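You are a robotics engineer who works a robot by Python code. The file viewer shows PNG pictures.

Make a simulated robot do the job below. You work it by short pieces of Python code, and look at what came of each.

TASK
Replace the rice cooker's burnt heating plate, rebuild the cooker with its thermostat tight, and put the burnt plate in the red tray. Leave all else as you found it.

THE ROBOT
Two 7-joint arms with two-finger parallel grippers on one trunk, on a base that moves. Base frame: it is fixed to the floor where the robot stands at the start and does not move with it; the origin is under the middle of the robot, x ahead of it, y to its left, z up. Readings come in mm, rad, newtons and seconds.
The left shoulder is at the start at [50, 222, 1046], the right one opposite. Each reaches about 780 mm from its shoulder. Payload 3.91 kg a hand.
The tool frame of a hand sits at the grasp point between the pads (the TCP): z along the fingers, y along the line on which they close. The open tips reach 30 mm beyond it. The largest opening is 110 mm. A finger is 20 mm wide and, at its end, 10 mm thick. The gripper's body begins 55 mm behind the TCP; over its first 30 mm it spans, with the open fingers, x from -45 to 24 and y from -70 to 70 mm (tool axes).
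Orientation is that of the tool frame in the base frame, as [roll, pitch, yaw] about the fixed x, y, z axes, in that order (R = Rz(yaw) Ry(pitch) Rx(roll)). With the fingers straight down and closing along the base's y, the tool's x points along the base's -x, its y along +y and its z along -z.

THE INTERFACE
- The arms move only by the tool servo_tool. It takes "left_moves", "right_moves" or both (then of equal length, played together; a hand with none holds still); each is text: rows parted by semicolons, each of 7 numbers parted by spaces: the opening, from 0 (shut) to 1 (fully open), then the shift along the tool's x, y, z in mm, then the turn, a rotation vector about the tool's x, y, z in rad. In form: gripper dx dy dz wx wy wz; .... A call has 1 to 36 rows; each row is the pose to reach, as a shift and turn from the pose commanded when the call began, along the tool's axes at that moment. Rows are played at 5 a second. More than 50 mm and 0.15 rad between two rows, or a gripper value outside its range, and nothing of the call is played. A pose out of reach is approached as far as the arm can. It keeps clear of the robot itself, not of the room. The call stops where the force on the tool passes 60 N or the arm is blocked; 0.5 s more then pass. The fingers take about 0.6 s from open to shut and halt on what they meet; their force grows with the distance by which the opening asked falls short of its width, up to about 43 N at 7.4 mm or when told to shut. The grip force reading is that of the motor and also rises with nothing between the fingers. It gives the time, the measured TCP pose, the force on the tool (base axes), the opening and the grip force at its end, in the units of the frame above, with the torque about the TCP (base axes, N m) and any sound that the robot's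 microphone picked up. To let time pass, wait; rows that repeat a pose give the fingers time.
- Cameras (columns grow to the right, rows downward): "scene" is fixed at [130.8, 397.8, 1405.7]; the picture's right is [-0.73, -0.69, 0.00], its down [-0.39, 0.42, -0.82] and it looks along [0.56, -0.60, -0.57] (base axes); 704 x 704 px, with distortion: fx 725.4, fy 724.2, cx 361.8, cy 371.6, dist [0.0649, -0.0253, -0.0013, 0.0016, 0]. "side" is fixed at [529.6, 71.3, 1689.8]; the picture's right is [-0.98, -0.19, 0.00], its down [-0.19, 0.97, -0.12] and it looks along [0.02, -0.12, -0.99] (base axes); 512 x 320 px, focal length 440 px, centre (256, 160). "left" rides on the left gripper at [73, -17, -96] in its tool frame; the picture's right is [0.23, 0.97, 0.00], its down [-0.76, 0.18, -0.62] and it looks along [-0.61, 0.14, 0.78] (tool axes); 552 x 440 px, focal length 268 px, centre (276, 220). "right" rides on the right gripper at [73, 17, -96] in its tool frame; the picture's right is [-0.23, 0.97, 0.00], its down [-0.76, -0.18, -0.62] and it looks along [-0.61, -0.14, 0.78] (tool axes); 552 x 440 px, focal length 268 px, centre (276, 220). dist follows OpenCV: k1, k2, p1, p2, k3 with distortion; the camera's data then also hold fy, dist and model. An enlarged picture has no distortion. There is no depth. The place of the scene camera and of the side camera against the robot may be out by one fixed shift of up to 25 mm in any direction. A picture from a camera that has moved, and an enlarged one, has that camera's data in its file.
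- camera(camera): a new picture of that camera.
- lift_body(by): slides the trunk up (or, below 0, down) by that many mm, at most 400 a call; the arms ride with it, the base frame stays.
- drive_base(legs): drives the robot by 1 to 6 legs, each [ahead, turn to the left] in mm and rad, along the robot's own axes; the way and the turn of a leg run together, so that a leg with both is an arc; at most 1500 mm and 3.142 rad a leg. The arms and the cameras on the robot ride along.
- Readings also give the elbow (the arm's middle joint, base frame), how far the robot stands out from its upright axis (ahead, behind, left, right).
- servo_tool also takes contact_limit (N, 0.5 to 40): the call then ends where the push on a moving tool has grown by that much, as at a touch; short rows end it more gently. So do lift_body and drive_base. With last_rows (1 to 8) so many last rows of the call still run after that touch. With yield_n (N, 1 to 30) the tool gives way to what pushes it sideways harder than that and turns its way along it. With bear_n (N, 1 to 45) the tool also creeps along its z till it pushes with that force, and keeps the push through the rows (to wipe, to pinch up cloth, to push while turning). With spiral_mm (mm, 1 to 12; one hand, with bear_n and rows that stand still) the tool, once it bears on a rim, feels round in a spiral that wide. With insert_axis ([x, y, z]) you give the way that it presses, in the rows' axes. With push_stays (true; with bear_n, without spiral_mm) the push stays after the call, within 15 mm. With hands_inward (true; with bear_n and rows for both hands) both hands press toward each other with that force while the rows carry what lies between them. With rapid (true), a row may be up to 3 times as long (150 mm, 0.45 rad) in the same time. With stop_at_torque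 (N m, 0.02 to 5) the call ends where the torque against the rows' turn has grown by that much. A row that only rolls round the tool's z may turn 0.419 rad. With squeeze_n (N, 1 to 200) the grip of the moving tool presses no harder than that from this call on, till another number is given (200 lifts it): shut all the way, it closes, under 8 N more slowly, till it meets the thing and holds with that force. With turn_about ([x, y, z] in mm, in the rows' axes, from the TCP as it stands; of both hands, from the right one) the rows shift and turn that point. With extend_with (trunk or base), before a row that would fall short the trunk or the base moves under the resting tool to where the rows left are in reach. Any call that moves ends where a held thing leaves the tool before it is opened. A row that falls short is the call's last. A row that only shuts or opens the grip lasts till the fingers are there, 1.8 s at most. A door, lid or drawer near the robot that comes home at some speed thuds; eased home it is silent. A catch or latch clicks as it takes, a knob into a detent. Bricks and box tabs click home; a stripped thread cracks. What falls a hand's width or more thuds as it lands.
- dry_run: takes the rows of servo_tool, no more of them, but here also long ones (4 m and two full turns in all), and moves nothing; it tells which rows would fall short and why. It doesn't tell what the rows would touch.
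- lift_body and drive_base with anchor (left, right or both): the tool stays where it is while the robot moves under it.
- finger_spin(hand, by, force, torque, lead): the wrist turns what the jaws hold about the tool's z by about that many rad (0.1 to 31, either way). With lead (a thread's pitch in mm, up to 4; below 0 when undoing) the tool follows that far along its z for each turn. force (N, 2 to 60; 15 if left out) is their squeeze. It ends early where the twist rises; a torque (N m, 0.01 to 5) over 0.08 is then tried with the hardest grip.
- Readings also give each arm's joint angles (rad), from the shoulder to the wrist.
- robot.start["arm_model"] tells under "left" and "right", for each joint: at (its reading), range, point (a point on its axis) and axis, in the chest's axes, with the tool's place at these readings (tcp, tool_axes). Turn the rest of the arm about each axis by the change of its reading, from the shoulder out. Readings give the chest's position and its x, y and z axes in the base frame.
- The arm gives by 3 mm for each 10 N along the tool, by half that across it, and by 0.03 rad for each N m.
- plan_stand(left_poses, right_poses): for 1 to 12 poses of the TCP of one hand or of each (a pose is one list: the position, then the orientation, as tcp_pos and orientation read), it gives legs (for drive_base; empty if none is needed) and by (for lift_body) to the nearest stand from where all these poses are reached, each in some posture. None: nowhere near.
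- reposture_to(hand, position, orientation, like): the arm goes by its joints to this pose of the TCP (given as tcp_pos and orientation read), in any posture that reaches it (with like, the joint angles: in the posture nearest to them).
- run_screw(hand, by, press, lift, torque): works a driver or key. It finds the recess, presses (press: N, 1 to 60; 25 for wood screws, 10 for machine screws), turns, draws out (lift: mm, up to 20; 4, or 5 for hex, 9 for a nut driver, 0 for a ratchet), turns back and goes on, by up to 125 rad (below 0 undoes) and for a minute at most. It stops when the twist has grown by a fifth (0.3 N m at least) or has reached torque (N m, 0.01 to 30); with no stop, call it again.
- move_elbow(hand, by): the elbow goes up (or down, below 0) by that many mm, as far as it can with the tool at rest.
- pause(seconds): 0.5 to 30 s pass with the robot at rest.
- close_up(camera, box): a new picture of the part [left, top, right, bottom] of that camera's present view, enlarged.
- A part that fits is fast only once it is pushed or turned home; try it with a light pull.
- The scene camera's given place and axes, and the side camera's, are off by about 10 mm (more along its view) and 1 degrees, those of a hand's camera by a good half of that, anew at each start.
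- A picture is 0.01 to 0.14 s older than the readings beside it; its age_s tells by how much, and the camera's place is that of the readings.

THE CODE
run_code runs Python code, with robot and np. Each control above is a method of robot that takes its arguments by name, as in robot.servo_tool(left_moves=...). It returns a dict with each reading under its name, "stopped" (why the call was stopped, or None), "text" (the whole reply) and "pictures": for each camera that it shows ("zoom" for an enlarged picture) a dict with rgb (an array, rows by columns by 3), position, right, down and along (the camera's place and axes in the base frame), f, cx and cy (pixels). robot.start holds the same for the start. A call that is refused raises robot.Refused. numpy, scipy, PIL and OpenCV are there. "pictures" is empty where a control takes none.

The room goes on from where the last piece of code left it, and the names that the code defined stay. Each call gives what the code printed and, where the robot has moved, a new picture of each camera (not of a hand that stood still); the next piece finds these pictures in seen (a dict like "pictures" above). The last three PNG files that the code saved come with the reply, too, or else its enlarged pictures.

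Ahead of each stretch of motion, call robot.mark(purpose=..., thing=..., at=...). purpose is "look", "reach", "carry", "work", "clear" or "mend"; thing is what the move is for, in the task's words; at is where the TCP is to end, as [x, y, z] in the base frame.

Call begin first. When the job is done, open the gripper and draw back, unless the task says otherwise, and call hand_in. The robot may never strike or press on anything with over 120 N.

Request:
begin()

```text
The code runs in /workdir/runs/start0.
clock: 0.0
left_tcp_pos: [463.2, 49.4, 998.5]
left_orientation: [-3.14, 0.003, -3.141]
left_wrist_force: [0.1, 0.1, 0.5]
left_torque: [0.03, 0.0, 0.01]
left_width: 110.0
left_finger_force: 0.1
left_joint angles: [1.836, 0.318, -1.471, 1.421, -1.344, 1.784, -2.0]
left_elbow: [326.3, 294.3, 1123.1]
right_tcp_pos: [369.8, -281.4, 1065.0]
right_orientation: [-3.141, 0.0, -3.141]
right_wrist_force: [-0.4, -0.6, -0.9]
right_torque: [0.01, -0.02, -0.01]
right_width: 109.9
right_finger_force: 0.1
right_joint angles: [-0.304, 2.304, 0.639, 1.834, -0.845, 1.581, -2.524]
right_elbow: [127.7, -436.1, 1238.9]
trunk travel left (down, up): [-288.0, 195.0]
robot x, y, heading: [2.8, -2.7, 0.002]
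stands out: [508.0, 293.0, 359.0, 510.0]
chest position: [0.9, -0.4, 1045.6]
chest axes: [[1.0, 0.0, 0.0], [0.0, 1.0, 0.0], [0.0, 0.0, 1.0]]
at 0 s; pictures: scene, right, left, side
```

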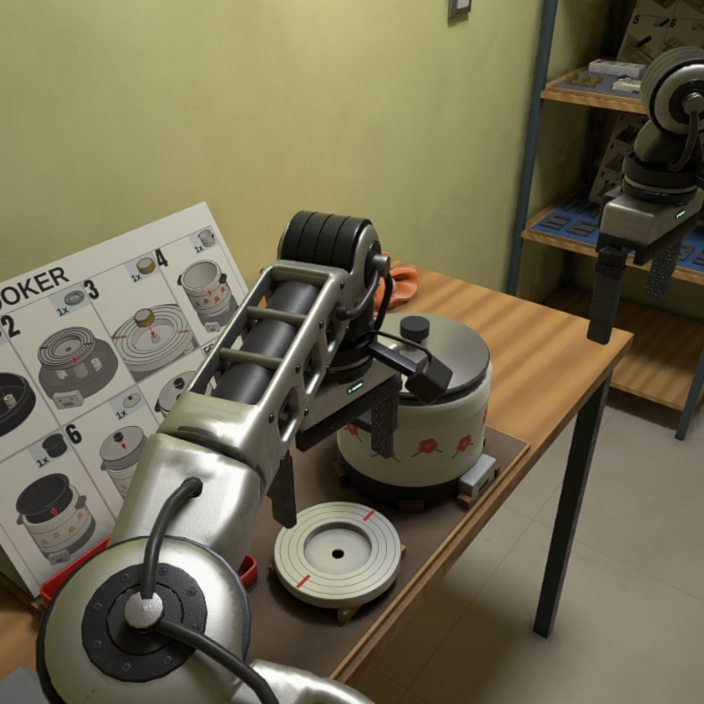

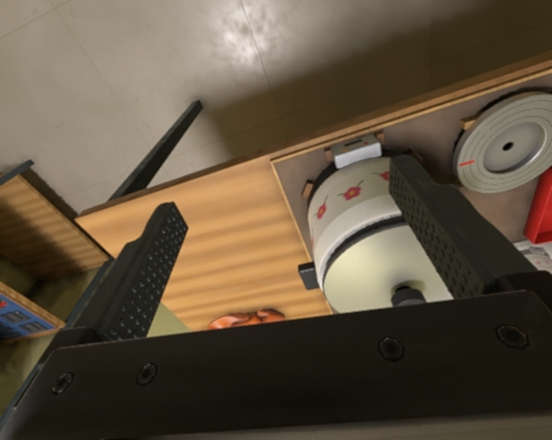

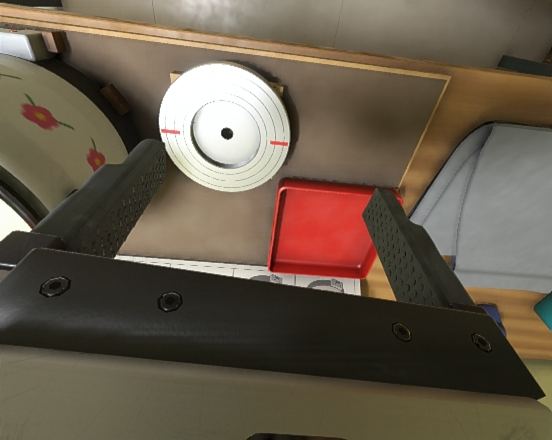

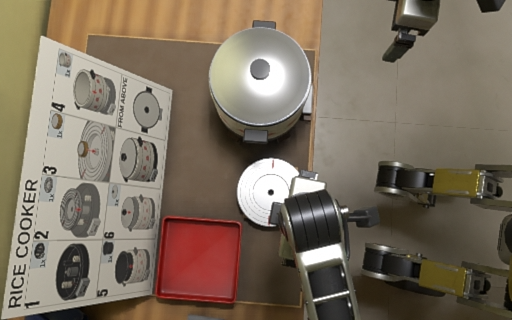

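```python
from PIL import Image
import cv2
def save(p,name): Image.fromarray(p['rgb']).save(name)
def cu(cam,box,name):
    r=robot.close_up(camera=cam,box=box); p=r['pictures']['zoom']; save(p,name); return p
print(robot.start.keys())
print(robot.start['arm_model'])
p=cu('side',[0,30,180,320],'a.png'); print(p['rgb'].shape)
Image.fromarray(p['rgb']).rotate(-90,expand=True).save('a.png')
p=cu('scene',[0,190,260,450],'b.png'); print(p['rgb'].shape)
p=cu('scene',[0,370,230,600],'c.png')
```

```text
dict_keys(['stopped', 'text', 'clock', 'left_tcp_pos', 'left_orientation', 'left_wrist_force', 'left_torque', 'left_width', 'left_finger_force', 'left_joint angles', 'left_elbow', 'right_tcp_pos', 'right_orientation', 'right_wrist_force', 'right_torque', 'right_width', 'right_finger_force', 'right_joint angles', 'right_elbow', 'trunk travel left (down, up)', 'robot x, y, heading', 'stands out', 'chest position', 'chest axes', 'pictures', 'arm_model'])
{'left': {'at': [1.83644, 0.3173, -1.47184, 1.4207, -1.34355, 1.78442, -2.00085], 'range': [[-1.15192, 2.96706], [-0.40143, 2.56563], [-2.56563, 2.56563], [0.03491, 2.51327], [-2.86234, 2.86234], [-2.00713, 2.00713], [-3.00197, 3.00197]], 'point': [[50.0, 157.8, 0.0], [50.0, 222.2, 0.0], [131.8, 250.1, 22.3], [328.3, 296.2, 77.8], [383.2, 223.3, 101.7], [463.0, 49.4, 143.3], [463.0, 49.4, 88.3]], 'axis': [[0.0, -1.0, 0.0], [-0.2626, 0.0, 0.9649], [-0.9167, -0.3121, -0.2494], [0.291, -0.0938, -0.9521], [-0.4077, 0.8881, -0.2121], [0.9088, 0.4172, 0.0], [0.0, 0.0001, 1.0]], 'slides': [False, False, False, False, False, False, False], 'tcp': [463.0, 49.4, -46.7], 'tool_axes': [[-1.0, -0.0003, 0.0], [-0.0003, 1.0, -0.0001], [0.0, -0.0001, -1.0]]}, 'right': {'at': [-0.30316, 2.30296, 0.63844, 1.83504, -0.84491, 1.58074, -2.52427], 'range':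 [[-1.15192, 2.96706], [-0.40143, 2.56563], [-2.56563, 2.56563], [0.03491, 2.51327], [-2.86234, 2.86234], [-2.00713, 2.00713], [-3.00197, 3.00197]], 'point': [[50.0, -157.8, 0.0], [50.0, -222.2, 0.0], [67.8, -288.6, 57.0], [127.4, -435.6, 193.5], [211.1, -394.5, 207.7], [370.8, -281.2, 209.7], [370.8, -281.2, 154.7]], 'axis': [[0.0, -1.0, 0.0], [-0.9544, 0.0, 0.2986], [0.1996, -0.7437, 0.638], [-0.3904, 0.5368, 0.7479], [0.8154, 0.5788, 0.0102], [-0.5788, 0.8155, 0.0], [0.0002, 0.0002, -1.0]], 'slides': [False, False, False, False, False, False, False], 'tcp': [370.8, -281.2, 19.7], 'tool_axes': [[-1.0, 0.0001, -0.0002], [0.0001, 1.0, 0.0002], [0.0002, 0.0002, -1.0]]}}
(320, 512, 3)
(704, 704, 3)
at 0 s; pictures: a.png, b.png, c.png
```

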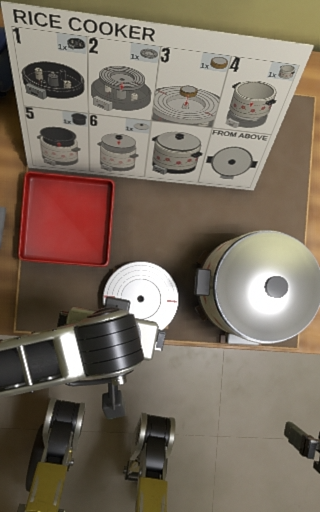

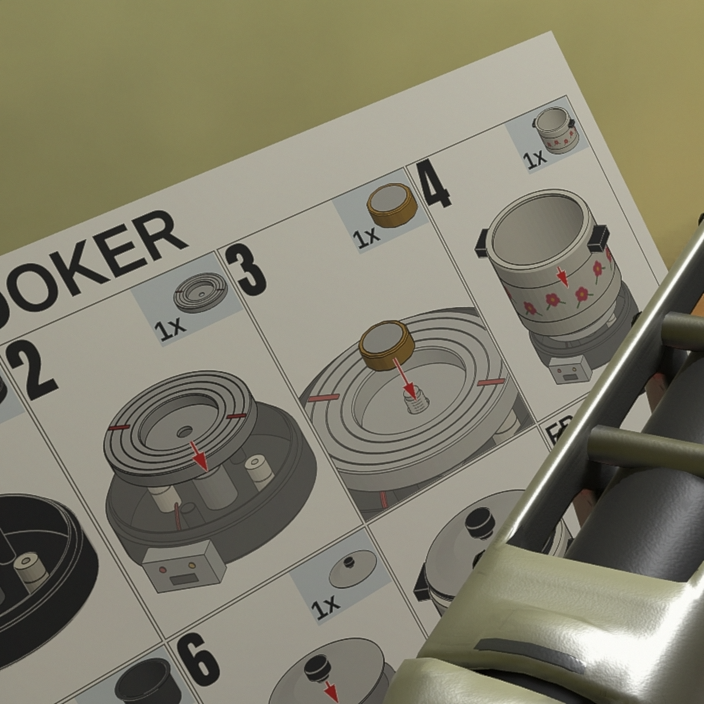

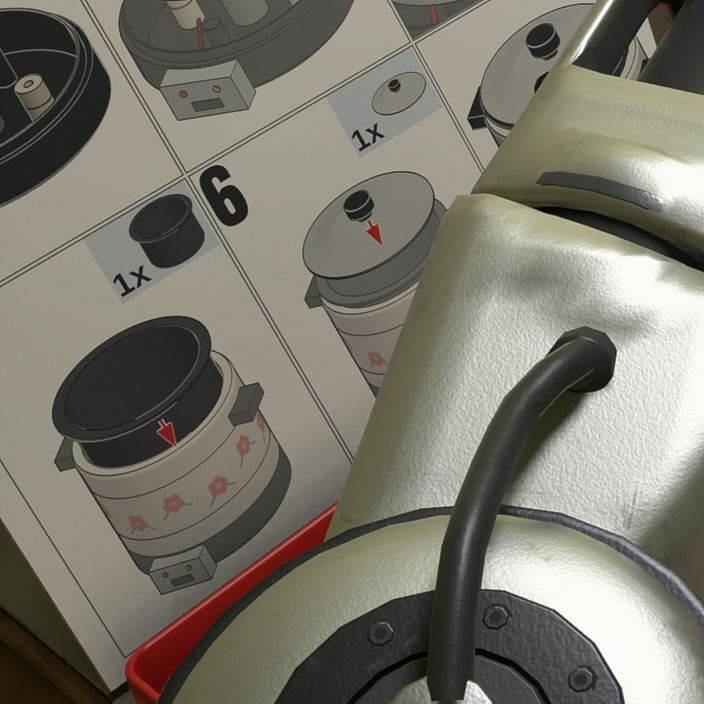

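```python
def cur(cam,box,name,rot=0,sc=2):
    r=robot.close_up(camera=cam,box=box); p=r['pictures']['zoom']
    im=Image.fromarray(p['rgb']); im=im.resize((im.width*sc,im.height*sc),Image.LANCZOS).rotate(rot,expand=True); im.save(name); return p
p=cur('side',[15,235,115,315],'a.png',-90)
p=cur('side',[25,170,125,245],'b.png',-90)
p=cur('side',[70,70,190,190],'c.png',-90)
print({k:v for k,v in p.items() if k!='rgb'})
```

```text
{'position': array([ 529.6,   71.3, 1689.8]), 'right': array([-0.9813, -0.1925,  0.    ]), 'down': array([-0.1911,  0.9741, -0.1211]), 'along': array([ 0.0233, -0.1189, -0.9926]), 'f': 1172.3, 'cx': 592.0, 'cy': 240.0, 'age_s': 0.038}
at 0 s; pictures: a.png, b.png, c.png
```

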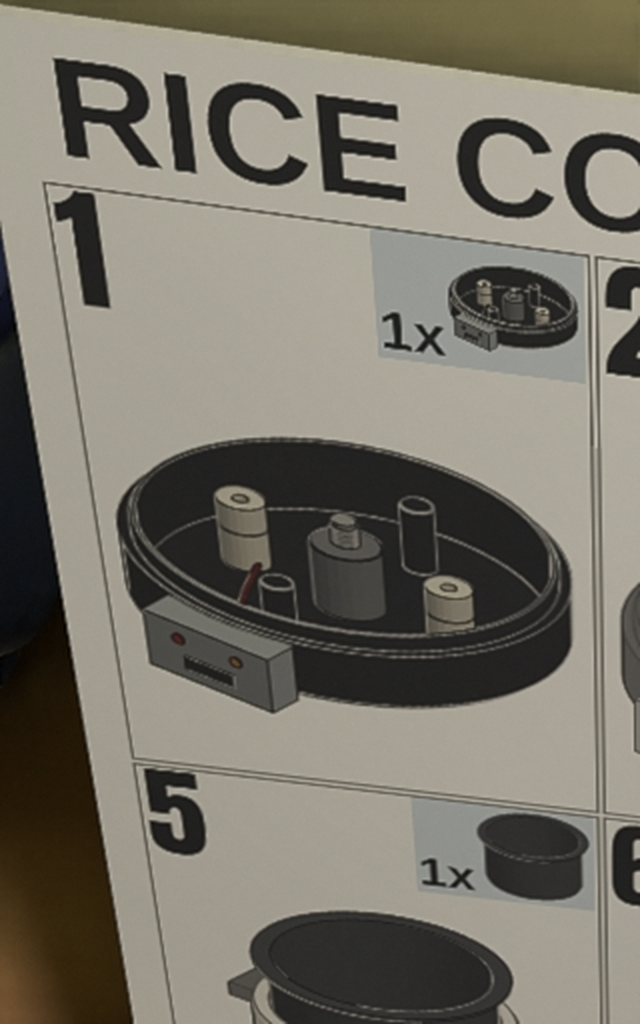

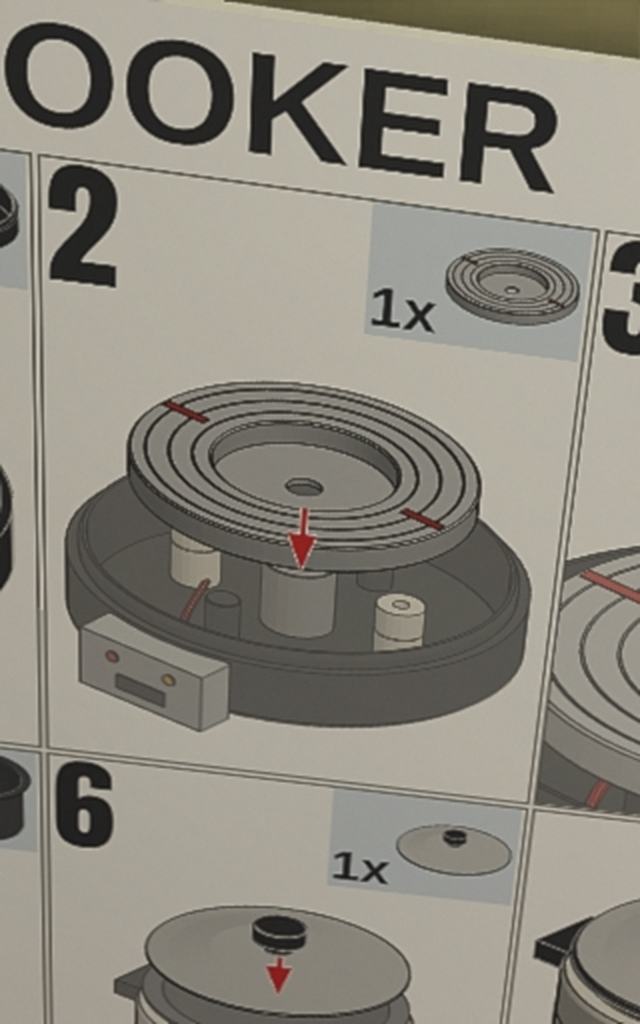

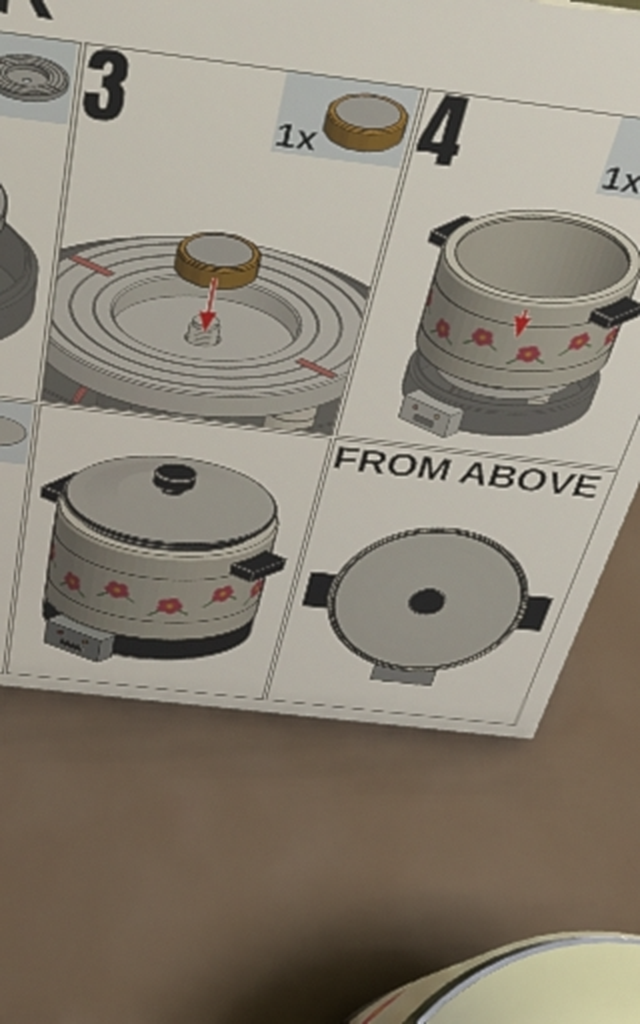

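```python
Z={}
Z['sc_cook']=cur('scene',[320,300,540,520],'a.png',0,1)
Z['sc_plate']=cur('scene',[260,480,420,640],'b.png',0,1)
Z['sd_cook']=cur('side',[160,10,368,150],'c.png',0,2)
for k,p in Z.items(): print(k,p['rgb'].shape,{k:v for k,v in p.items() if k!='rgb'})
for k,p in robot.start['pictures'].items(): print(k,p['rgb'].shape,{k:v for k,v in p.items() if k!='rgb'})
```

```text
sc_cook (704, 704, 3) {'position': array([ 130.8,  397.8, 1405.7]), 'right': array([-0.7285, -0.6851,  0.    ]), 'down': array([-0.3939,  0.4188, -0.8182]), 'along': array([ 0.5605, -0.596 , -0.5749]), 'f': 2321.8, 'cx': 134.9, 'cy': 229.2, 'age_s': 0.096}
sc_plate (704, 704, 3) {'position': array([ 130.8,  397.8, 1405.7]), 'right': array([-0.7285, -0.6851,  0.    ]), 'down': array([-0.3939,  0.4188, -0.8182]), 'along': array([ 0.5605, -0.596 , -0.5749]), 'f': 3198.3, 'cx': 448.1, 'cy': -475.6, 'age_s': 0.096}
sd_cook (320, 512, 3) {'position': array([ 529.6,   71.3, 1689.8]), 'right': array([-0.9813, -0.1925,  0.    ]), 'down': array([-0.1911,  0.9741, -0.1211]), 'along': array([ 0.0233, -0.1189, -0.9926]), 'f': 1004.8, 'cx': 237.7, 'cy': 342.9, 'age_s': 0.038}
scene (704, 704, 3) {'position': array([ 130.8,  397.8, 1405.7]), 'right': array([-0.7285, -0.6851,  0.    ]), 'down': array([-0.3939,  0.4188, -0.8182]), 'along': array([ 0.5605, -0.596 , -0.5749]), 'f': 725.4, 'cx': 361.8, 'cy': 371.6, 'fy': 724.2, 'dist': array([ 0.0649, -0.0253, -0.0013,  0.0016,  0.    ]), 'model': 'radial', 'age_s': 0.096}
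right (440, 552, 3) {'position': array([ 298.1, -264.5, 1161.8]), 'right': array([ 2.273e-01,  9.738e-01, -3.000e-04]), 'down': array([ 0.7619, -0.1776,  0.6229]), 'along': array([ 0.6065, -0.1417, -0.7823]), 'f': 268.2, 'cx': 276.0, 'cy': 220.0, 'age_s': 0.027}
left (440, 552, 3) {'position': array([ 390.9,   31.4, 1094.3]), 'right': array([-2.270e-01,  9.739e-01, -5.000e-04]), 'down': array([0.762 , 0.178 , 0.6225]), 'along': array([ 0.6064,  0.141 , -0.7825]), 'f': 268.2, 'cx': 276.0, 'cy': 220.0, 'age_s': 0.034}
side (320, 512, 3) {'position': array([ 529.6,   71.3, 1689.8]), 'right': array([-0.9813, -0.1925,  0.    ]), 'down': array([-0.1911,  0.9741, -0.1211]), 'along': array([ 0.0233, -0.1189, -0.9926]), 'f': 439.6, 'cx': 256.0, 'cy': 160.0, 'age_s': 0.038}
at 0 s; pictures: a.png, b.png, c.png
```

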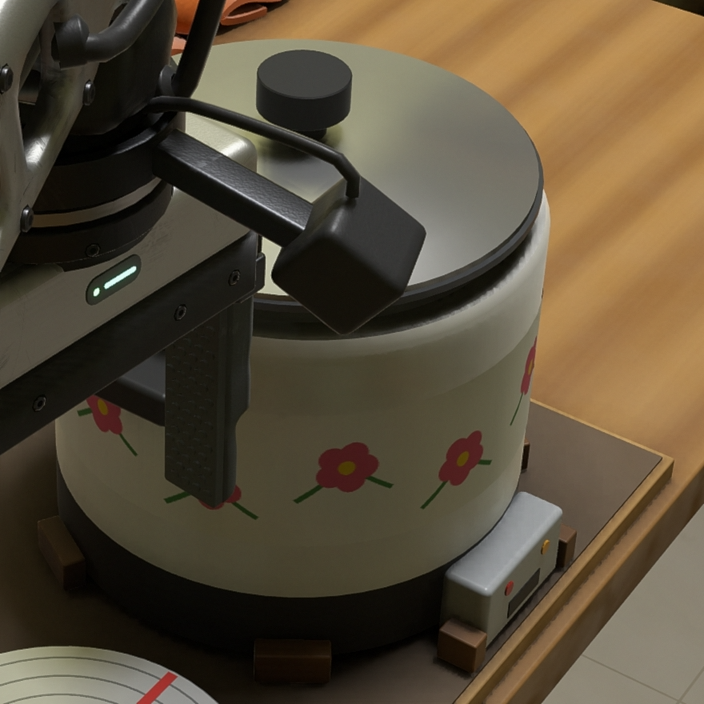

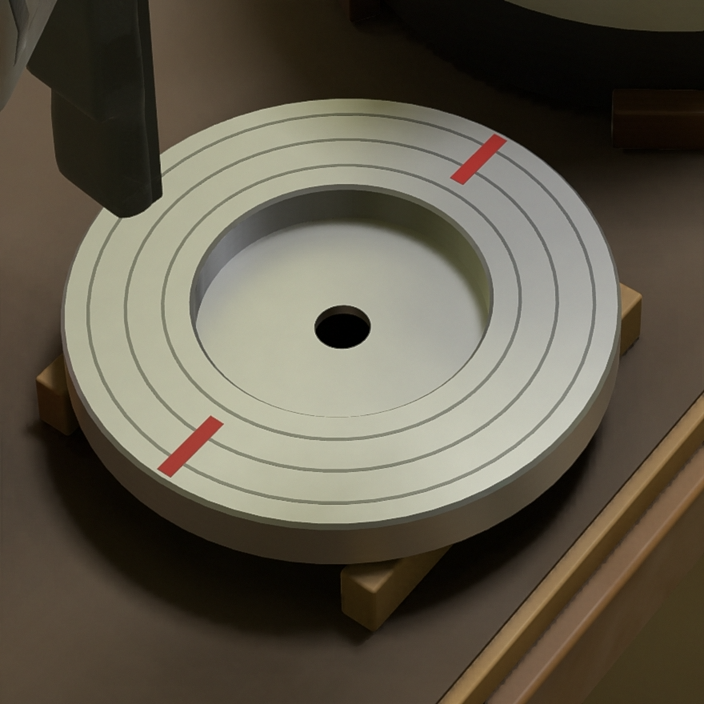

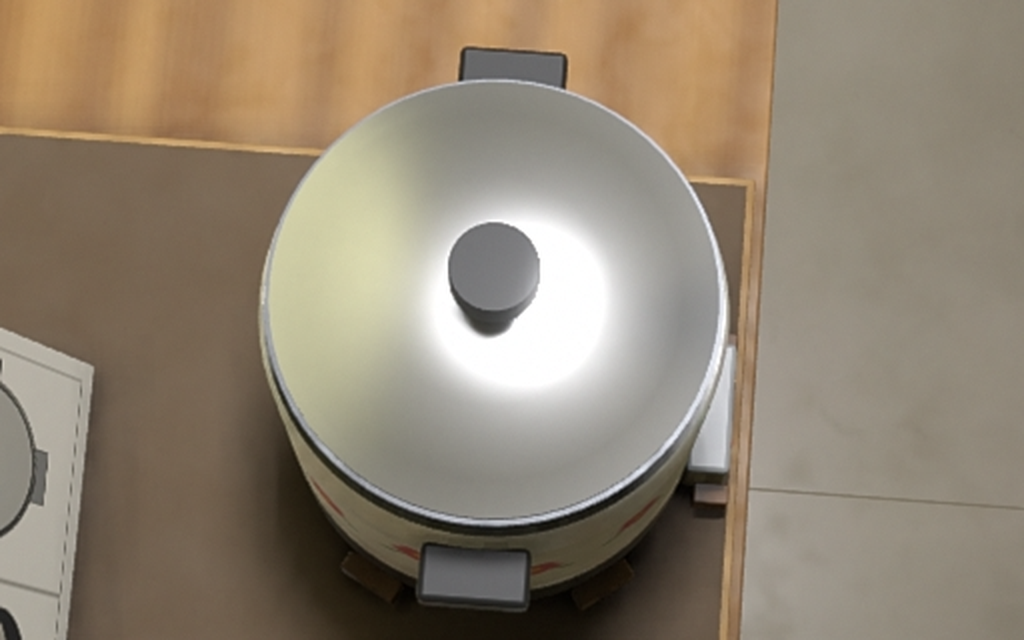

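```python
Z['l_plate']=cur('left',[140,50,320,200],'a.png',0,2)
Z['r_cook']=cur('right',[260,120,500,320],'b.png',0,2)
Z['sd_plate']=cur('side',[140,140,340,310],'c.png',0,2)
for k,p in Z.items(): print(k,p['rgb'].shape,p['f'],p['cx'],p['cy'])
```

```text
sc_cook (704, 704, 3) 2321.8 134.9 229.2
sc_plate (704, 704, 3) 3198.3 448.1 -475.6
sd_cook (320, 512, 3) 1004.8 237.7 342.9
l_plate (440, 552, 3) 786.7 410.9 498.7
r_cook (440, 552, 3) 590.0 47.2 220.0
sd_plate (320, 512, 3) 827.5 286.1 37.6
at 0 s; pictures: a.png, b.png, c.png
```

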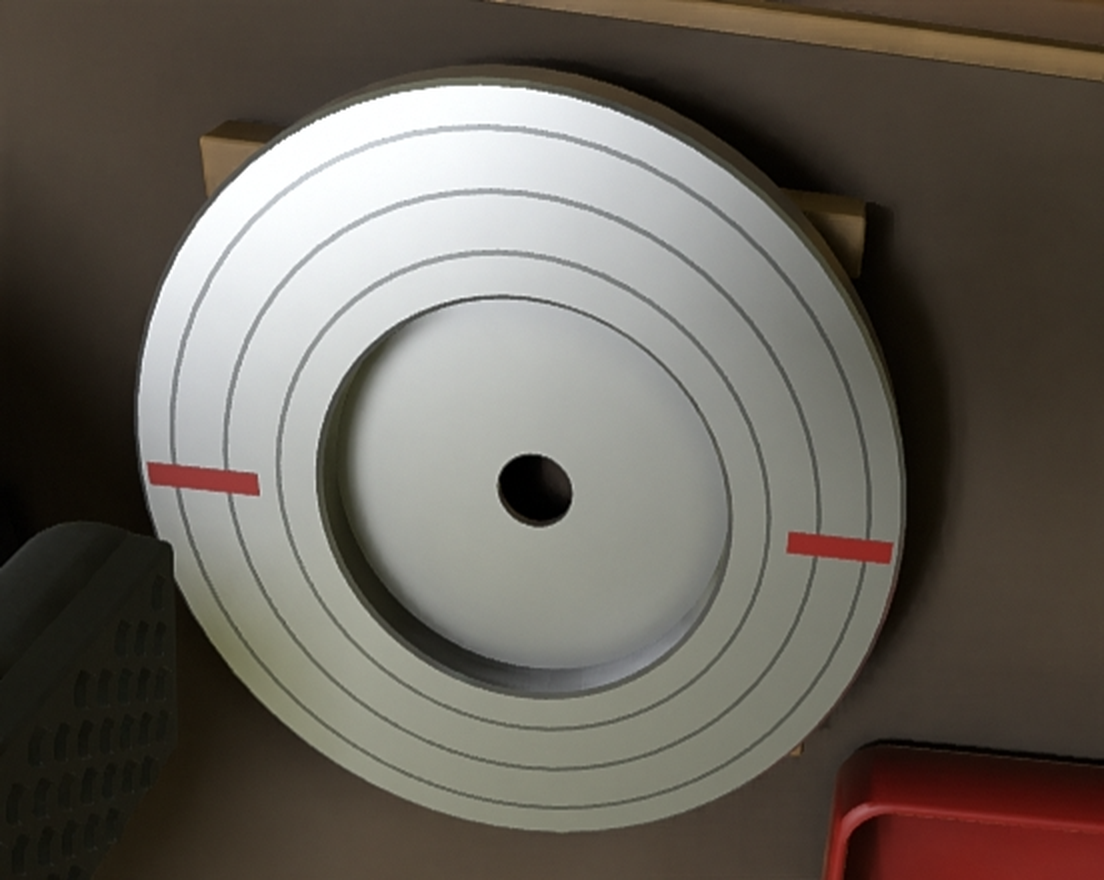

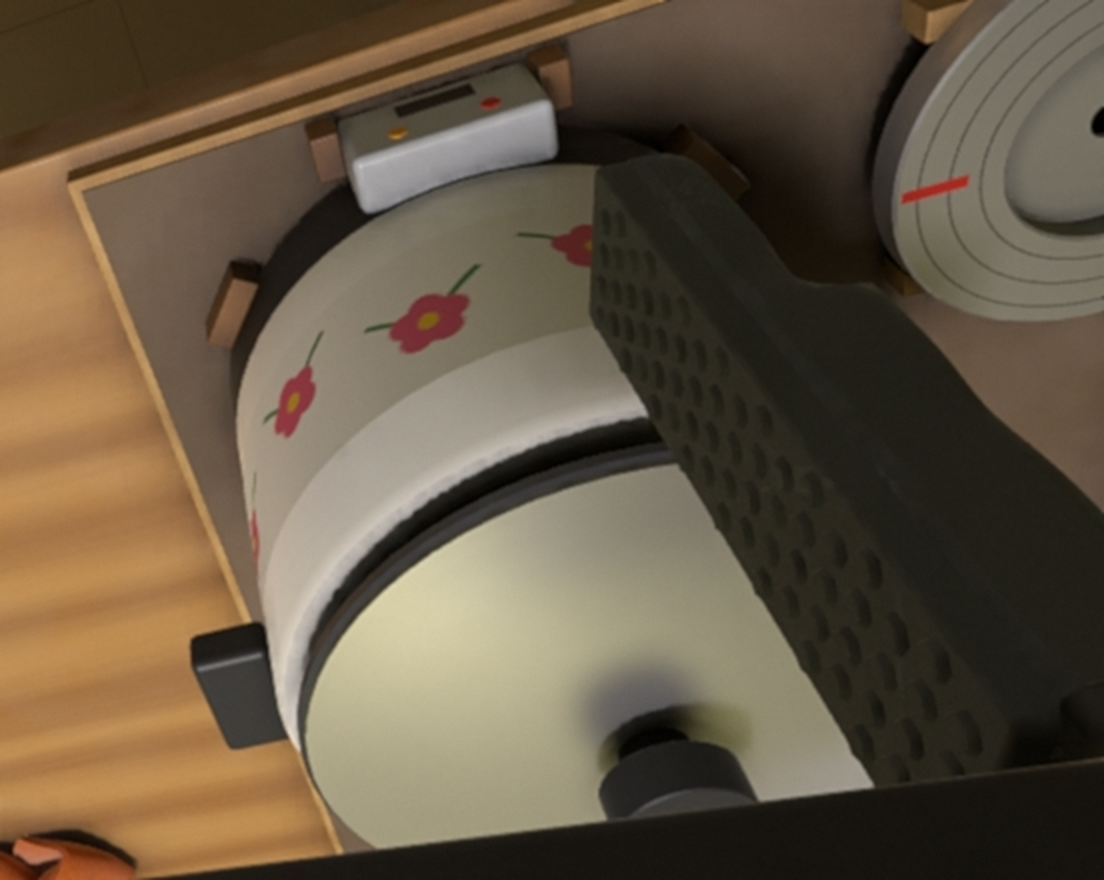

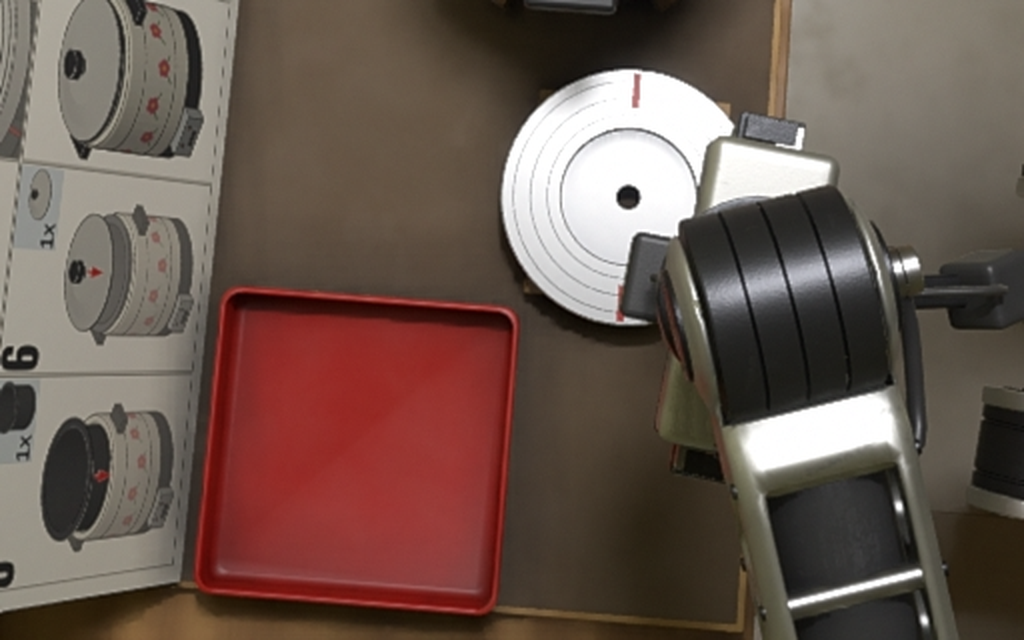

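```python
from scipy.spatial.transform import Rotation as Ro
from scipy.optimize import least_squares
np.set_printoptions(precision=1,suppress=True,linewidth=150)
for k in Z: Z[k]['cam']={'sc':'scene','sd':'side','l':'left','r':'right'}[k.split('_')[0]]
for k,p in robot.start['pictures'].items(): p['cam']=k; Z[k+'0']=p
CAL={k:np.zeros(6) for k in ['scene','side','left','right']}
def campose(p,cal=None):
    c=(cal or CAL)[p['cam']]
    R=np.array([p['right'],p['down'],p['along']]).T
    u,s,vt=np.linalg.svd(R); R=u@vt
    return np.array(p['position'])+R@c[:3], R@Ro.from_rotvec(c[3:]).as_matrix()
def proj(p,X,cal=None):
    o,R=campose(p,cal); q=(np.atleast_2d(X)-o)@R
    x=q[:,0]/q[:,2]; y=q[:,1]/q[:,2]
    if 'dist' in p:
        k1,k2,p1,p2,k3=p['dist']; r2=x*x+y*y; d=1+k1*r2+k2*r2*r2
        x,y=x*d+2*p1*x*y+p2*(r2+2*x*x), y*d+p1*(r2+2*y*y)+2*p2*x*y
    return np.stack([p['cx']+p['f']*x,p['cy']+p.get('fy',p['f'])*y],1).squeeze()
def ray(p,uv,cal=None):
    o,R=campose(p,cal)
    if 'dist' in p:
        K=np.array([[p['f'],0,p['cx']],[0,p['fy'],p['cy']],[0,0,1]])
        x,y=cv2.undistortPoints(np.array([[uv]],float),K,np.array(p['dist']))[0,0]
    else: x,y=(uv[0]-p['cx'])/p['f'],(uv[1]-p['cy'])/p['f']
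    d=R@np.array([x,y,1]); return o,d/np.linalg.norm(d)
def onz(p,uv,z):
    o,d=ray(p,uv); return o+d*(z-o[2])/d[2]
def tri(obs):
    A=np.zeros((3,3));b=np.zeros(3)
    for k,uv in obs:
        o,d=ray(Z[k],uv); M=np.eye(3)-np.outer(d,d); A+=M;b+=M@o
    X=np.linalg.solve(A,b)
    return X,[round(float(np.linalg.norm(np.cross(X-ray(Z[k],uv)[0],ray(Z[k],uv)[1]))),1) for k,uv in obs]
h=lambda a,b:(a/2,b/2)
PTS={
'hole':[('l_plate',h(535,490)),('sc_plate',(342.5,327)),('sd_plate',h(628,196)),('right0',(508.5,146))],
'Ao':[('l_plate',h(148,473)),('sc_plate',(500,137)),('sd_plate',h(637,74)),('r_cook',h(902,198))],
'Ai':[('l_plate',h(259,485)),('sc_plate',(457,181)),('sd_plate',h(635,107)),('r_cook',h(969,181))],
'Bi':[('l_plate',h(787,543)),('sc_plate',(217,419)),('sd_plate',h(622,286))],
'Bo':[('l_plate',h(892,553)),('sc_plate',(164,474)),('sd_plate',h(620,320))],
'matFR':[('r_cook',h(82,191)),('sc_cook',(664,458)),('sd_cook',h(747,186))],
'ledR':[('r_cook',h(490,103)),('sc_cook',(510,588))],
'ledY':[('r_cook',h(398,133)),('sc_cook',(546,547))],
'flR':[('r_cook',h(428,320)),('sc_cook',(528,368))],
'knob':[('sc_cook',(304,73)),('sd_cook',h(494,266))],
'hR1':[('r_cook',h(195,668)),('sd_cook',h(566,55))],
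'hR2':[('r_cook',h(231,748)),('sd_cook',h(463,48))],
'matFL':[('left0',(446,80)),('sd_plate',h(737,626))],
}
for k,o in PTS.items(): print(k,*tri(o))
def bundle(PTS,extra=None):
    global CAL
    names=list(PTS); cams=list(CAL)
    x0=np.concatenate([np.concatenate([CAL[c] for c in cams])]+[tri(PTS[n])[0] for n in names])
    def f(x):
        cal={c:x[6*i:6*i+6] for i,c in enumerate(cams)}; r=[]
        for c in cams:
            s=np.array([8,8,12,.012,.012,.012]) if c in('scene','side') else np.array([3,3,4,.006,.006,.006])
            r.append(cal[c]/s)
        P={n:x[24+3*i:27+3*i] for i,n in enumerate(names)}
        for n in names:
            for k,uv in PTS[n]: r.append((proj(Z[k],P[n],cal)-np.array(uv))/max(0.7,Z[k]['f']/1500))
        if extra: r.append(np.array(extra(P,cal)))
        return np.concatenate(r)
    s=least_squares(f,x0,x_scale='jac',loss='soft_l1',f_scale=2); x=s.x
    CAL={c:x[6*i:6*i+6] for i,c in enumerate(cams)}
    for c in cams: print(c,CAL[c][:3],np.degrees(CAL[c][3:]).round(2))
    print('cost',s.cost)
    return {n:x[24+3*i:27+3*i] for i,n in enumerate(names)}
def ex(P,cal): return [(P['matFR'][2]-P['matFL'][2])/.3,(P['Ao'][2]-P['Bo'][2])/.3,(P['Ai'][2]-P['Bo'][2])/.3,(P['Bi'][2]-P['Bo'][2])/.3]
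P=bundle(PTS,ex)
for k,o in PTS.items(): print(k,*tri(o))
```

```text
hole [514.3  18.3 796.1] [15.4, 11.7, 7.4, 9.5]
Ao [521.6 -48.2 809.1] [16.5, 13.2, 8.5, 9.5]
Ai [519.6 -29.4 808.8] [15.8, 13.1, 7.9, 9.9]
Bi [509.7  64.7 794.1] [12.5, 7.4, 9.5]
Bo [507.6  84.  792.6] [10.9, 7.1, 8.9]
matFR [ 479.5 -305.1  765.4] [13.0, 5.9, 10.3]
ledR [ 475.1 -172.8  784.4] [5.2, 5.2]
ledY [ 479.5 -202.9  782.7] [5.4, 5.4]
flR [ 502.8 -210.5  857.5] [7.1, 7.1]
knob [ 572.3 -165.6  974. ] [3.9, 3.9]
hR1 [ 563.7 -286.8  927.3] [11.3, 11.3]
hR2 [ 604.7 -282.4  926.6] [11.5, 11.5]
matFL [407.7 238.6 752.4] [3.6, 3.6]
scene [ 8.7 -8.6  5.7] [ 0.9  0.5 -0.2]
side [  0.6  -9.5 -10.5] [0.5 0.  0.1]
left [ 1.5  2.9 -0. ] [-0.1  0.3  0.1]
right [ 0.2 -3.8  2.5] [ 0.2 -0.1 -0.3]
cost 9.8378850319992
hole [510.3   7.7 809.4] [0.1, 0.2, 0.5, 0.5]
Ao [518.1 -57.8 820.6] [0.3, 0.2, 0.5, 0.3]
Ai [516.  -39.2 820.7] [0.2, 0.1, 0.3, 0.2]
Bi [505.   54.8 821.1] [0.3, 0.1, 0.4]
Bo [502.8  73.3 820.4] [0.4, 0.1, 0.5]
matFR [ 472.2 -310.9  792.4] [0.4, 0.1, 0.4]
ledR [ 460.5 -181.1  815. ] [0.0, 0.0]
ledY [ 463.6 -208.8  815.3] [0.1, 0.1]
flR [ 485.5 -215.9  885.4] [0.1, 0.1]
knob [ 570.8 -181.5  991.7] [0.1, 0.1]
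hR1 [ 562.6 -296.2  927.9] [0.2, 0.2]
hR2 [ 604.3 -291.9  926.3] [0.2, 0.2]
matFL [410.7 219.5 790.4] [0.1, 0.1]
at 0 s; pictures: none, as the robot has not moved
```

```python
def zoom(key,cam,box,name=None,sc=2):
    r=robot.close_up(camera=cam,box=[int(b) for b in box]); p=r['pictures']['zoom']; p['cam']=cam; Z[key]=p
    if name: show(key,name,sc)
    return p
def show(key,name,sc=2,pts=None,curves=None,gain=1.0):
    p=Z[key]; im=cv2.resize(p['rgb'],None,fx=sc,fy=sc,interpolation=cv2.INTER_CUBIC)
    if gain!=1: im=(255*(im/255.)**(1/gain)).astype(np.uint8)
    im=np.ascontiguousarray(im)
    if pts is not None:
        for u in np.atleast_2d(proj(p,np.array(pts))): cv2.circle(im,(int(round(u[0]*sc)),int(round(u[1]*sc))),2,(0,255,255),-1)
    for c in curves or []:
        u=np.round(proj(p,np.array(c))*sc).astype(np.int32); cv2.polylines(im,[u],False,(0,255,0),1,cv2.LINE_AA)
    Image.fromarray(im).save(name)
def Rof(o): return Ro.from_euler('xyz',o).as_matrix()
def tips(st,hd):
    R=Rof(st[hd+'_orientation']); p=np.array(st[hd+'_tcp_pos']); w=st[hd+'_width']/2
    return [p+R@np.array([sx*10,sy*(w+t),30]) for sx in(-1,1) for sy in(-1,1) for t in (0,10)]
S=robot.start
zoom('sc_rf','scene',[570,240,700,370]); show('sc_rf','a.png',1,tips(S,'right'),gain=1.6)
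zoom('sc_lf','scene',[255,390,415,550]); show('sc_lf','b.png',1,tips(S,'left'),gain=1.6)
zoom('sd_rf','side',[350,0,460,70]); show('sd_rf','c.png',2,tips(S,'right'),gain=1.6)
```

```text
at 0 s; pictures: a.png, b.png, c.png
```

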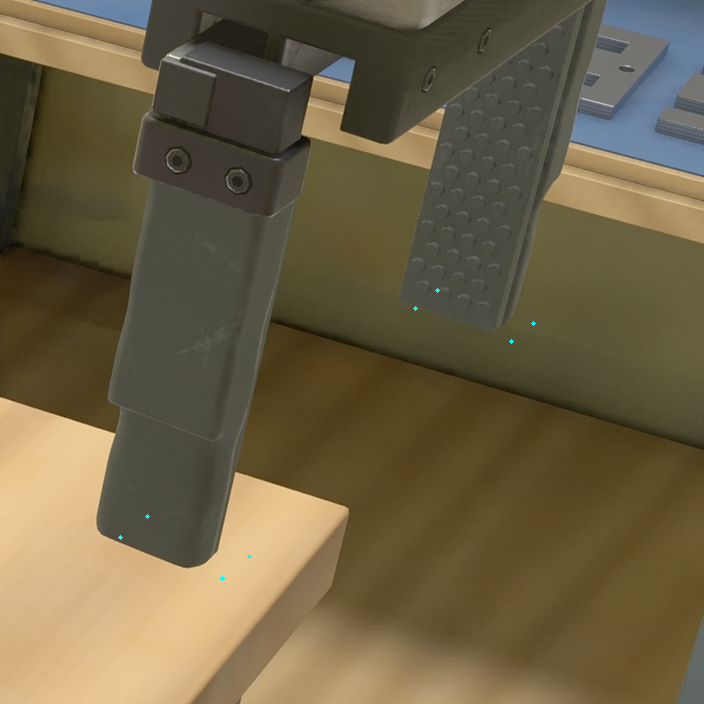

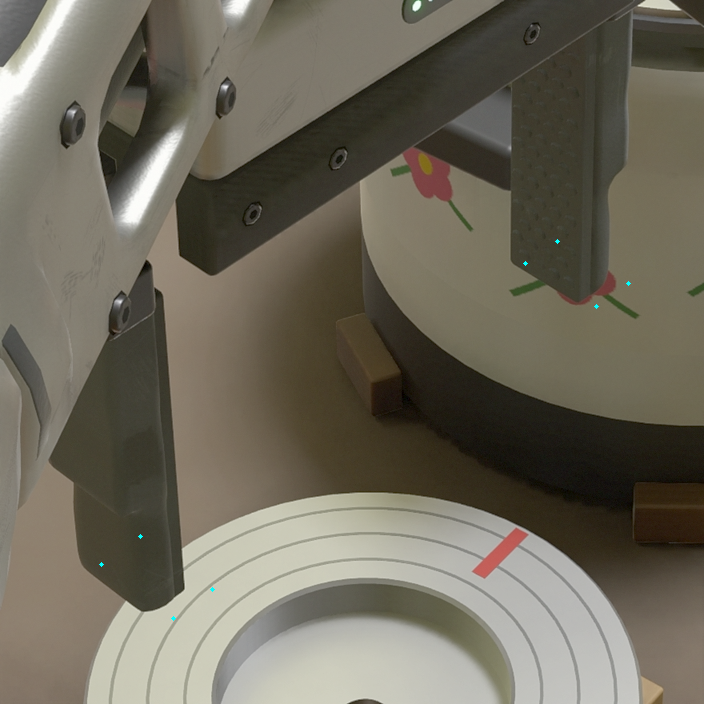

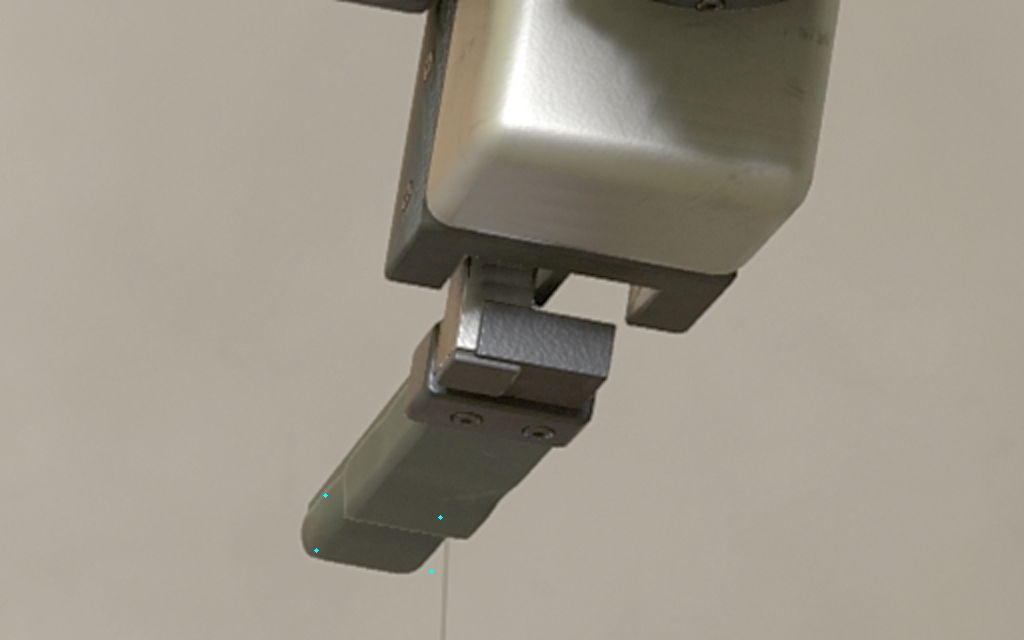

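```python
tr=tips(S,'right'); tl=tips(S,'left')
for i,t in enumerate(tr): print(i,t,proj(Z['sc_rf'],t),proj(Z['sd_rf'],t)*2)
KNOWN=[('sc_rf',tr[0],(400,299),2),('sc_rf',tr[4],(497,331),2),('sc_lf',tl[0],(511,261),2),('sc_lf',tl[4],(581,303),2),
('sd_rf',tr[3],h(300,555),2),('sd_rf',tr[7],h(416,576),2),('sc_rf',tr[3],(97,530),5),('sc_rf',tr[7],(199,571),5)]
def ex(P,cal):
    r=[(P['matFR'][2]-P['matFL'][2])/.3,(P['Ao'][2]-P['Bo'][2])/.3,(P['Ai'][2]-P['Bo'][2])/.3,(P['Bi'][2]-P['Bo'][2])/.3,(P['hR1'][2]-P['hR2'][2])/.3]
    for k,X,uv,s in KNOWN: r+=list((proj(Z[k],X,cal)-np.array(uv))/s)
    return r
P=bundle(PTS,ex)
for k,o in PTS.items(): print(k,*tri(o))
for k,X,uv,s in KNOWN: print(k,proj(Z[k],X)-np.array(uv))
zm=P['matFR'][2]
def ortho(key,z,xr=(300,1000),yr=(-750,500),s=1.0):
    xs=np.arange(xr[1],xr[0],-1/s); ys=np.arange(yr[1],yr[0],-1/s)
    X,Y=np.meshgrid(xs,ys,indexing='ij'); u=proj(Z[key],np.stack([X.ravel(),Y.ravel(),np.full(X.size,z)],1)).astype(np.float32)
    im=cv2.remap(Z[key]['rgb'],u[:,0].reshape(X.shape),u[:,1].reshape(X.shape),cv2.INTER_LINEAR)
    st=100 if xr[1]-xr[0]>350 else 20
    for x in range(int(np.ceil(xr[0]/st))*st,int(xr[1]),st):
        r=int((xr[1]-x)*s); im[r:r+1,::3]=(0,255,255); cv2.putText(im,str(x),(2,r-2),0,.45,(255,255,0),1)
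    for y in range(int(np.ceil(yr[0]/st))*st,int(yr[1]),st):
        c=int((yr[1]-y)*s); im[::3,c:c+1]=(0,255,255); cv2.putText(im,str(y),(c+2,14),0,.45,(255,255,0),1)
    return im
Image.fromarray(ortho('side0',zm,s=.8)).save('a.png');Image.fromarray(ortho('scene0',zm-8,s=.8)).save('b.png');Image.fromarray(ortho('right0',zm-8,s=.8)).save('c.png')
```

```text
0 [ 379.8 -336.4 1035. ] [414.5 307.6] [420.3 -93. ]
1 [ 379.8 -346.4 1035. ] [436.6 290.4] [ 428.7 -145.4]
2 [ 379.8 -226.5 1035. ] [147.1 516. ] [325.  495.4]
3 [ 379.8 -216.5 1035. ] [120.3 536.9] [316.2 550.1]
4 [ 359.8 -336.4 1035. ] [511.1 341.2] [532.7 -72.7]
5 [ 359.8 -346.4 1035. ] [532.8 323.4] [ 541.  -125.2]
6 [ 359.8 -226.5 1035. ] [248.6 555.9] [439.6 516.5]
7 [ 359.8 -216.5 1035. ] [222.2 577.5] [431.  571.3]
scene [15.8 -9.3  4.3] [0.8 0.2 0.1]
side [  5.9 -13.1 -10.6] [ 0.3 -0.2  0.1]
left [ 1.2  1.4 -0.9] [-0.   0.3  0.1]
right [-0.9 -6.3  1.1] [ 0.1 -0.1 -0.2]
cost 13.59727592009618
hole [508.2   6.9 809.3] [0.1, 0.2, 0.5, 0.5]
Ao [516.  -58.5 820.3] [0.3, 0.2, 0.5, 0.2]
Ai [513.8 -39.9 820.5] [0.2, 0.2, 0.4, 0.2]
Bi [502.8  54.  821. ] [0.3, 0.2, 0.4]
Bo [500.6  72.6 820.3] [0.4, 0.1, 0.4]
matFR [ 470.4 -311.7  790.7] [0.3, 0.2, 0.4]
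ledR [ 458.3 -181.6  814.2] [0.0, 0.0]
ledY [ 461.6 -209.4  814.4] [0.1, 0.1]
flR [ 483.1 -216.6  884.8] [0.2, 0.2]
knob [ 568.3 -183.   991.2] [0.0, 0.0]
hR1 [ 560.2 -297.1  927.6] [0.1, 0.1]
hR2 [ 601.9 -292.8  926. ] [0.2, 0.2]
matFL [408.5 219.2 789.3] [0.2, 0.2]
sc_rf [-0.3 -0.3]
sc_rf [-0.9  0.9]
sc_lf [-0.5 -0.5]
sc_lf [0.1 0.3]
sd_rf [ 0.6 -0.3]
sd_rf [ 0.1 -0.2]
sc_rf [ 4.8 -0.3]
sc_rf [ 4.3 -1. ]
at 0 s; pictures: a.png, b.png, c.png
```

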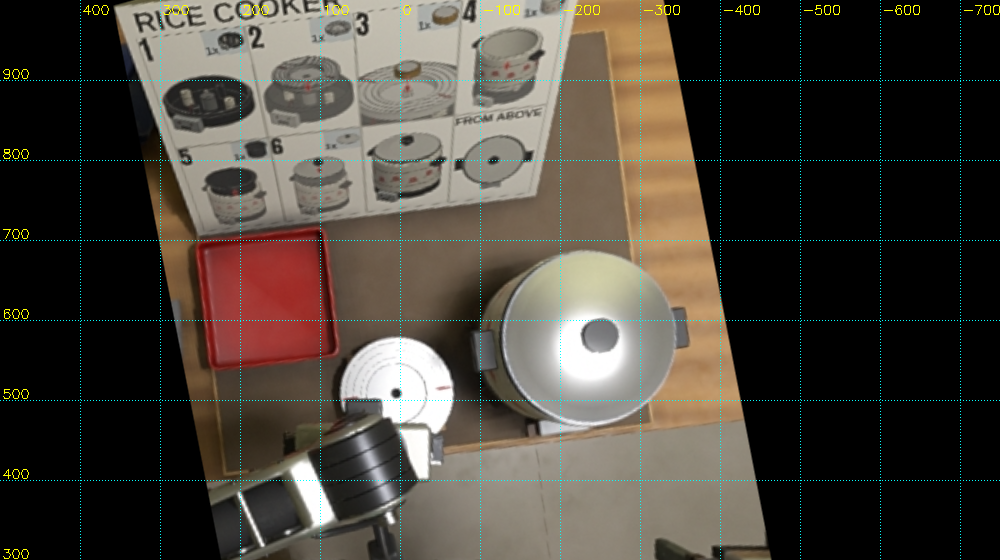

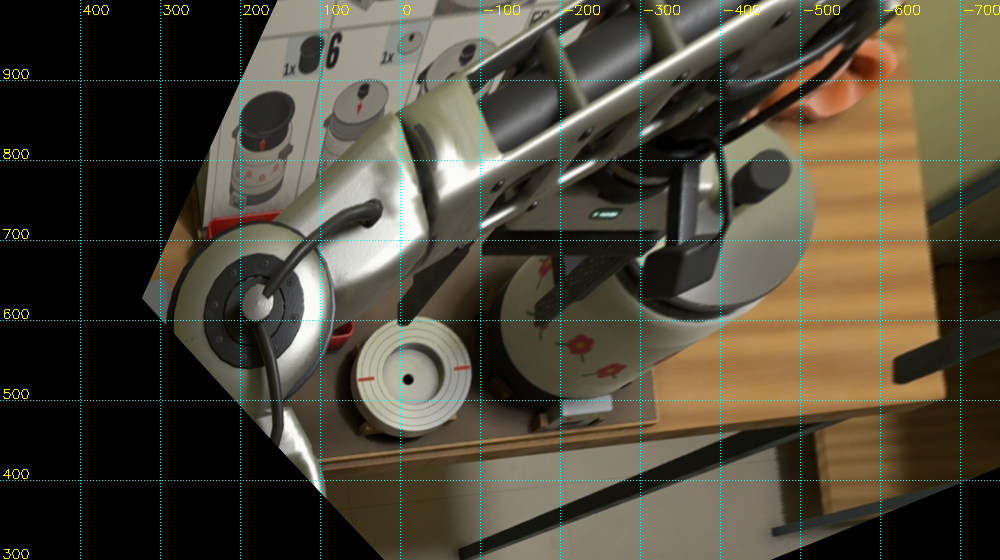

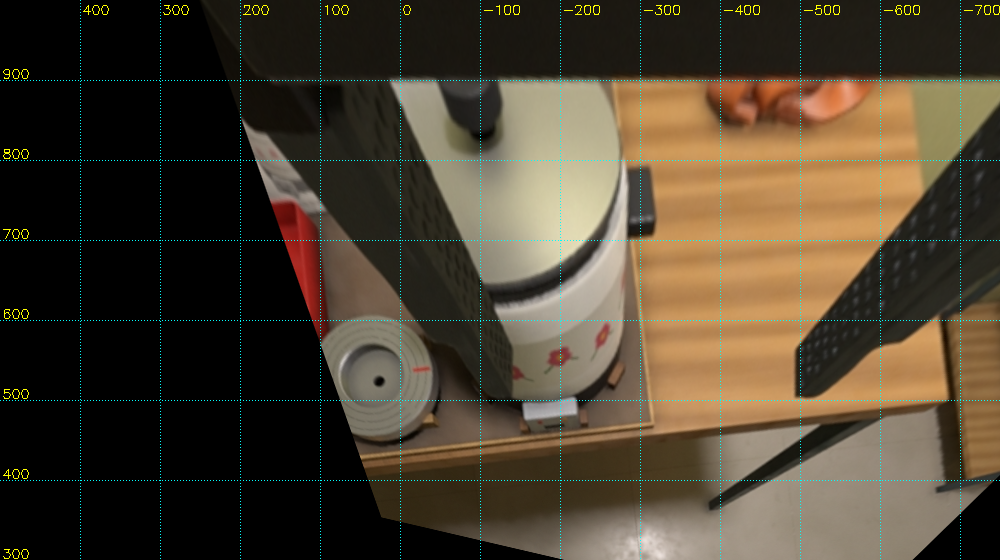

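```python
def circ(c,r,z,n=90): 
    a=np.linspace(0,2*np.pi,n); return np.stack([c[0]+r*np.cos(a),c[1]+r*np.sin(a),np.full(n,z)],1)
def fitcirc(obs,x0,fix={}):
    def f(x):
        r=[np.linalg.norm(onz(Z[k],uv,x[2])[:2]-x[:2])-x[3] for k,uv in obs]
        return r+[(x[i]-v)*100 for i,v in fix.items()]
    s=least_squares(f,x0); return s.x,round(float(np.sqrt(2*s.cost/len(obs))),2)
lid=[('sd_cook',h(*u)) for u in [(500,80),(266,310),(724,300),(495,526),(330,150),(660,150),(325,455)]]+[('sc_cook',u) for u in [(270,39),(400,55),(500,110),(542,180),(500,247),(430,281),(270,296)]]+[('r_cook',h(*u)) for u in [(305,740),(340,635),(450,533),(600,474),(375,845)]]
print('lid',fitcirc(lid,[568,-183,950,90]))
kn=[('sd_cook',h(*u)) for u in [(494,222),(448,267),(540,267),(494,311)]]+[('sc_cook',u) for u in [(257,73),(352,75),(304,49),(304,97)]]
print('knob',fitcirc(kn,[568,-183,990,17]))
sb=[('sc_cook',u) for u in [(58,472),(100,535),(200,585),(300,597),(400,583),(470,548)]]+[('r_cook',h(*u)) for u in [(590,165),(480,174),(370,213),(290,285),(245,370)]]
print('shell bottom',fitcirc(sb,[568,-183,820,93]))
print('table corner',tri([('scene0',(633,334)),('right0',(77,214))]))
print('leg foot',tri([('scene0',(545,638)),('right0',(199,100))]))
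zoom('sd_base','side',[300,120,512,320],'a.png')
Image.fromarray(ortho('left0',zm,yr=(-300,700),s=.8)).save('b.png')
zoom('sc_tab','scene',[370,230,704,660],'c.png',1)
```

```text
lid (array([ 568.3, -181.3,  956.2,   87.5]), 0.88)
knob (array([ 568.2, -182.8,  991.4,   16.9]), 0.06)
shell bottom (array([ 568.9, -183.7,  824.1,   93.1]), 0.78)
table corner (array([ 493.4, -665.8,  788.8]), [4.7, 4.7])
leg foot (array([ 513.9, -640.4,    0.3]), [4.6, 4.6])
at 0 s; pictures: a.png, b.png, c.png
```

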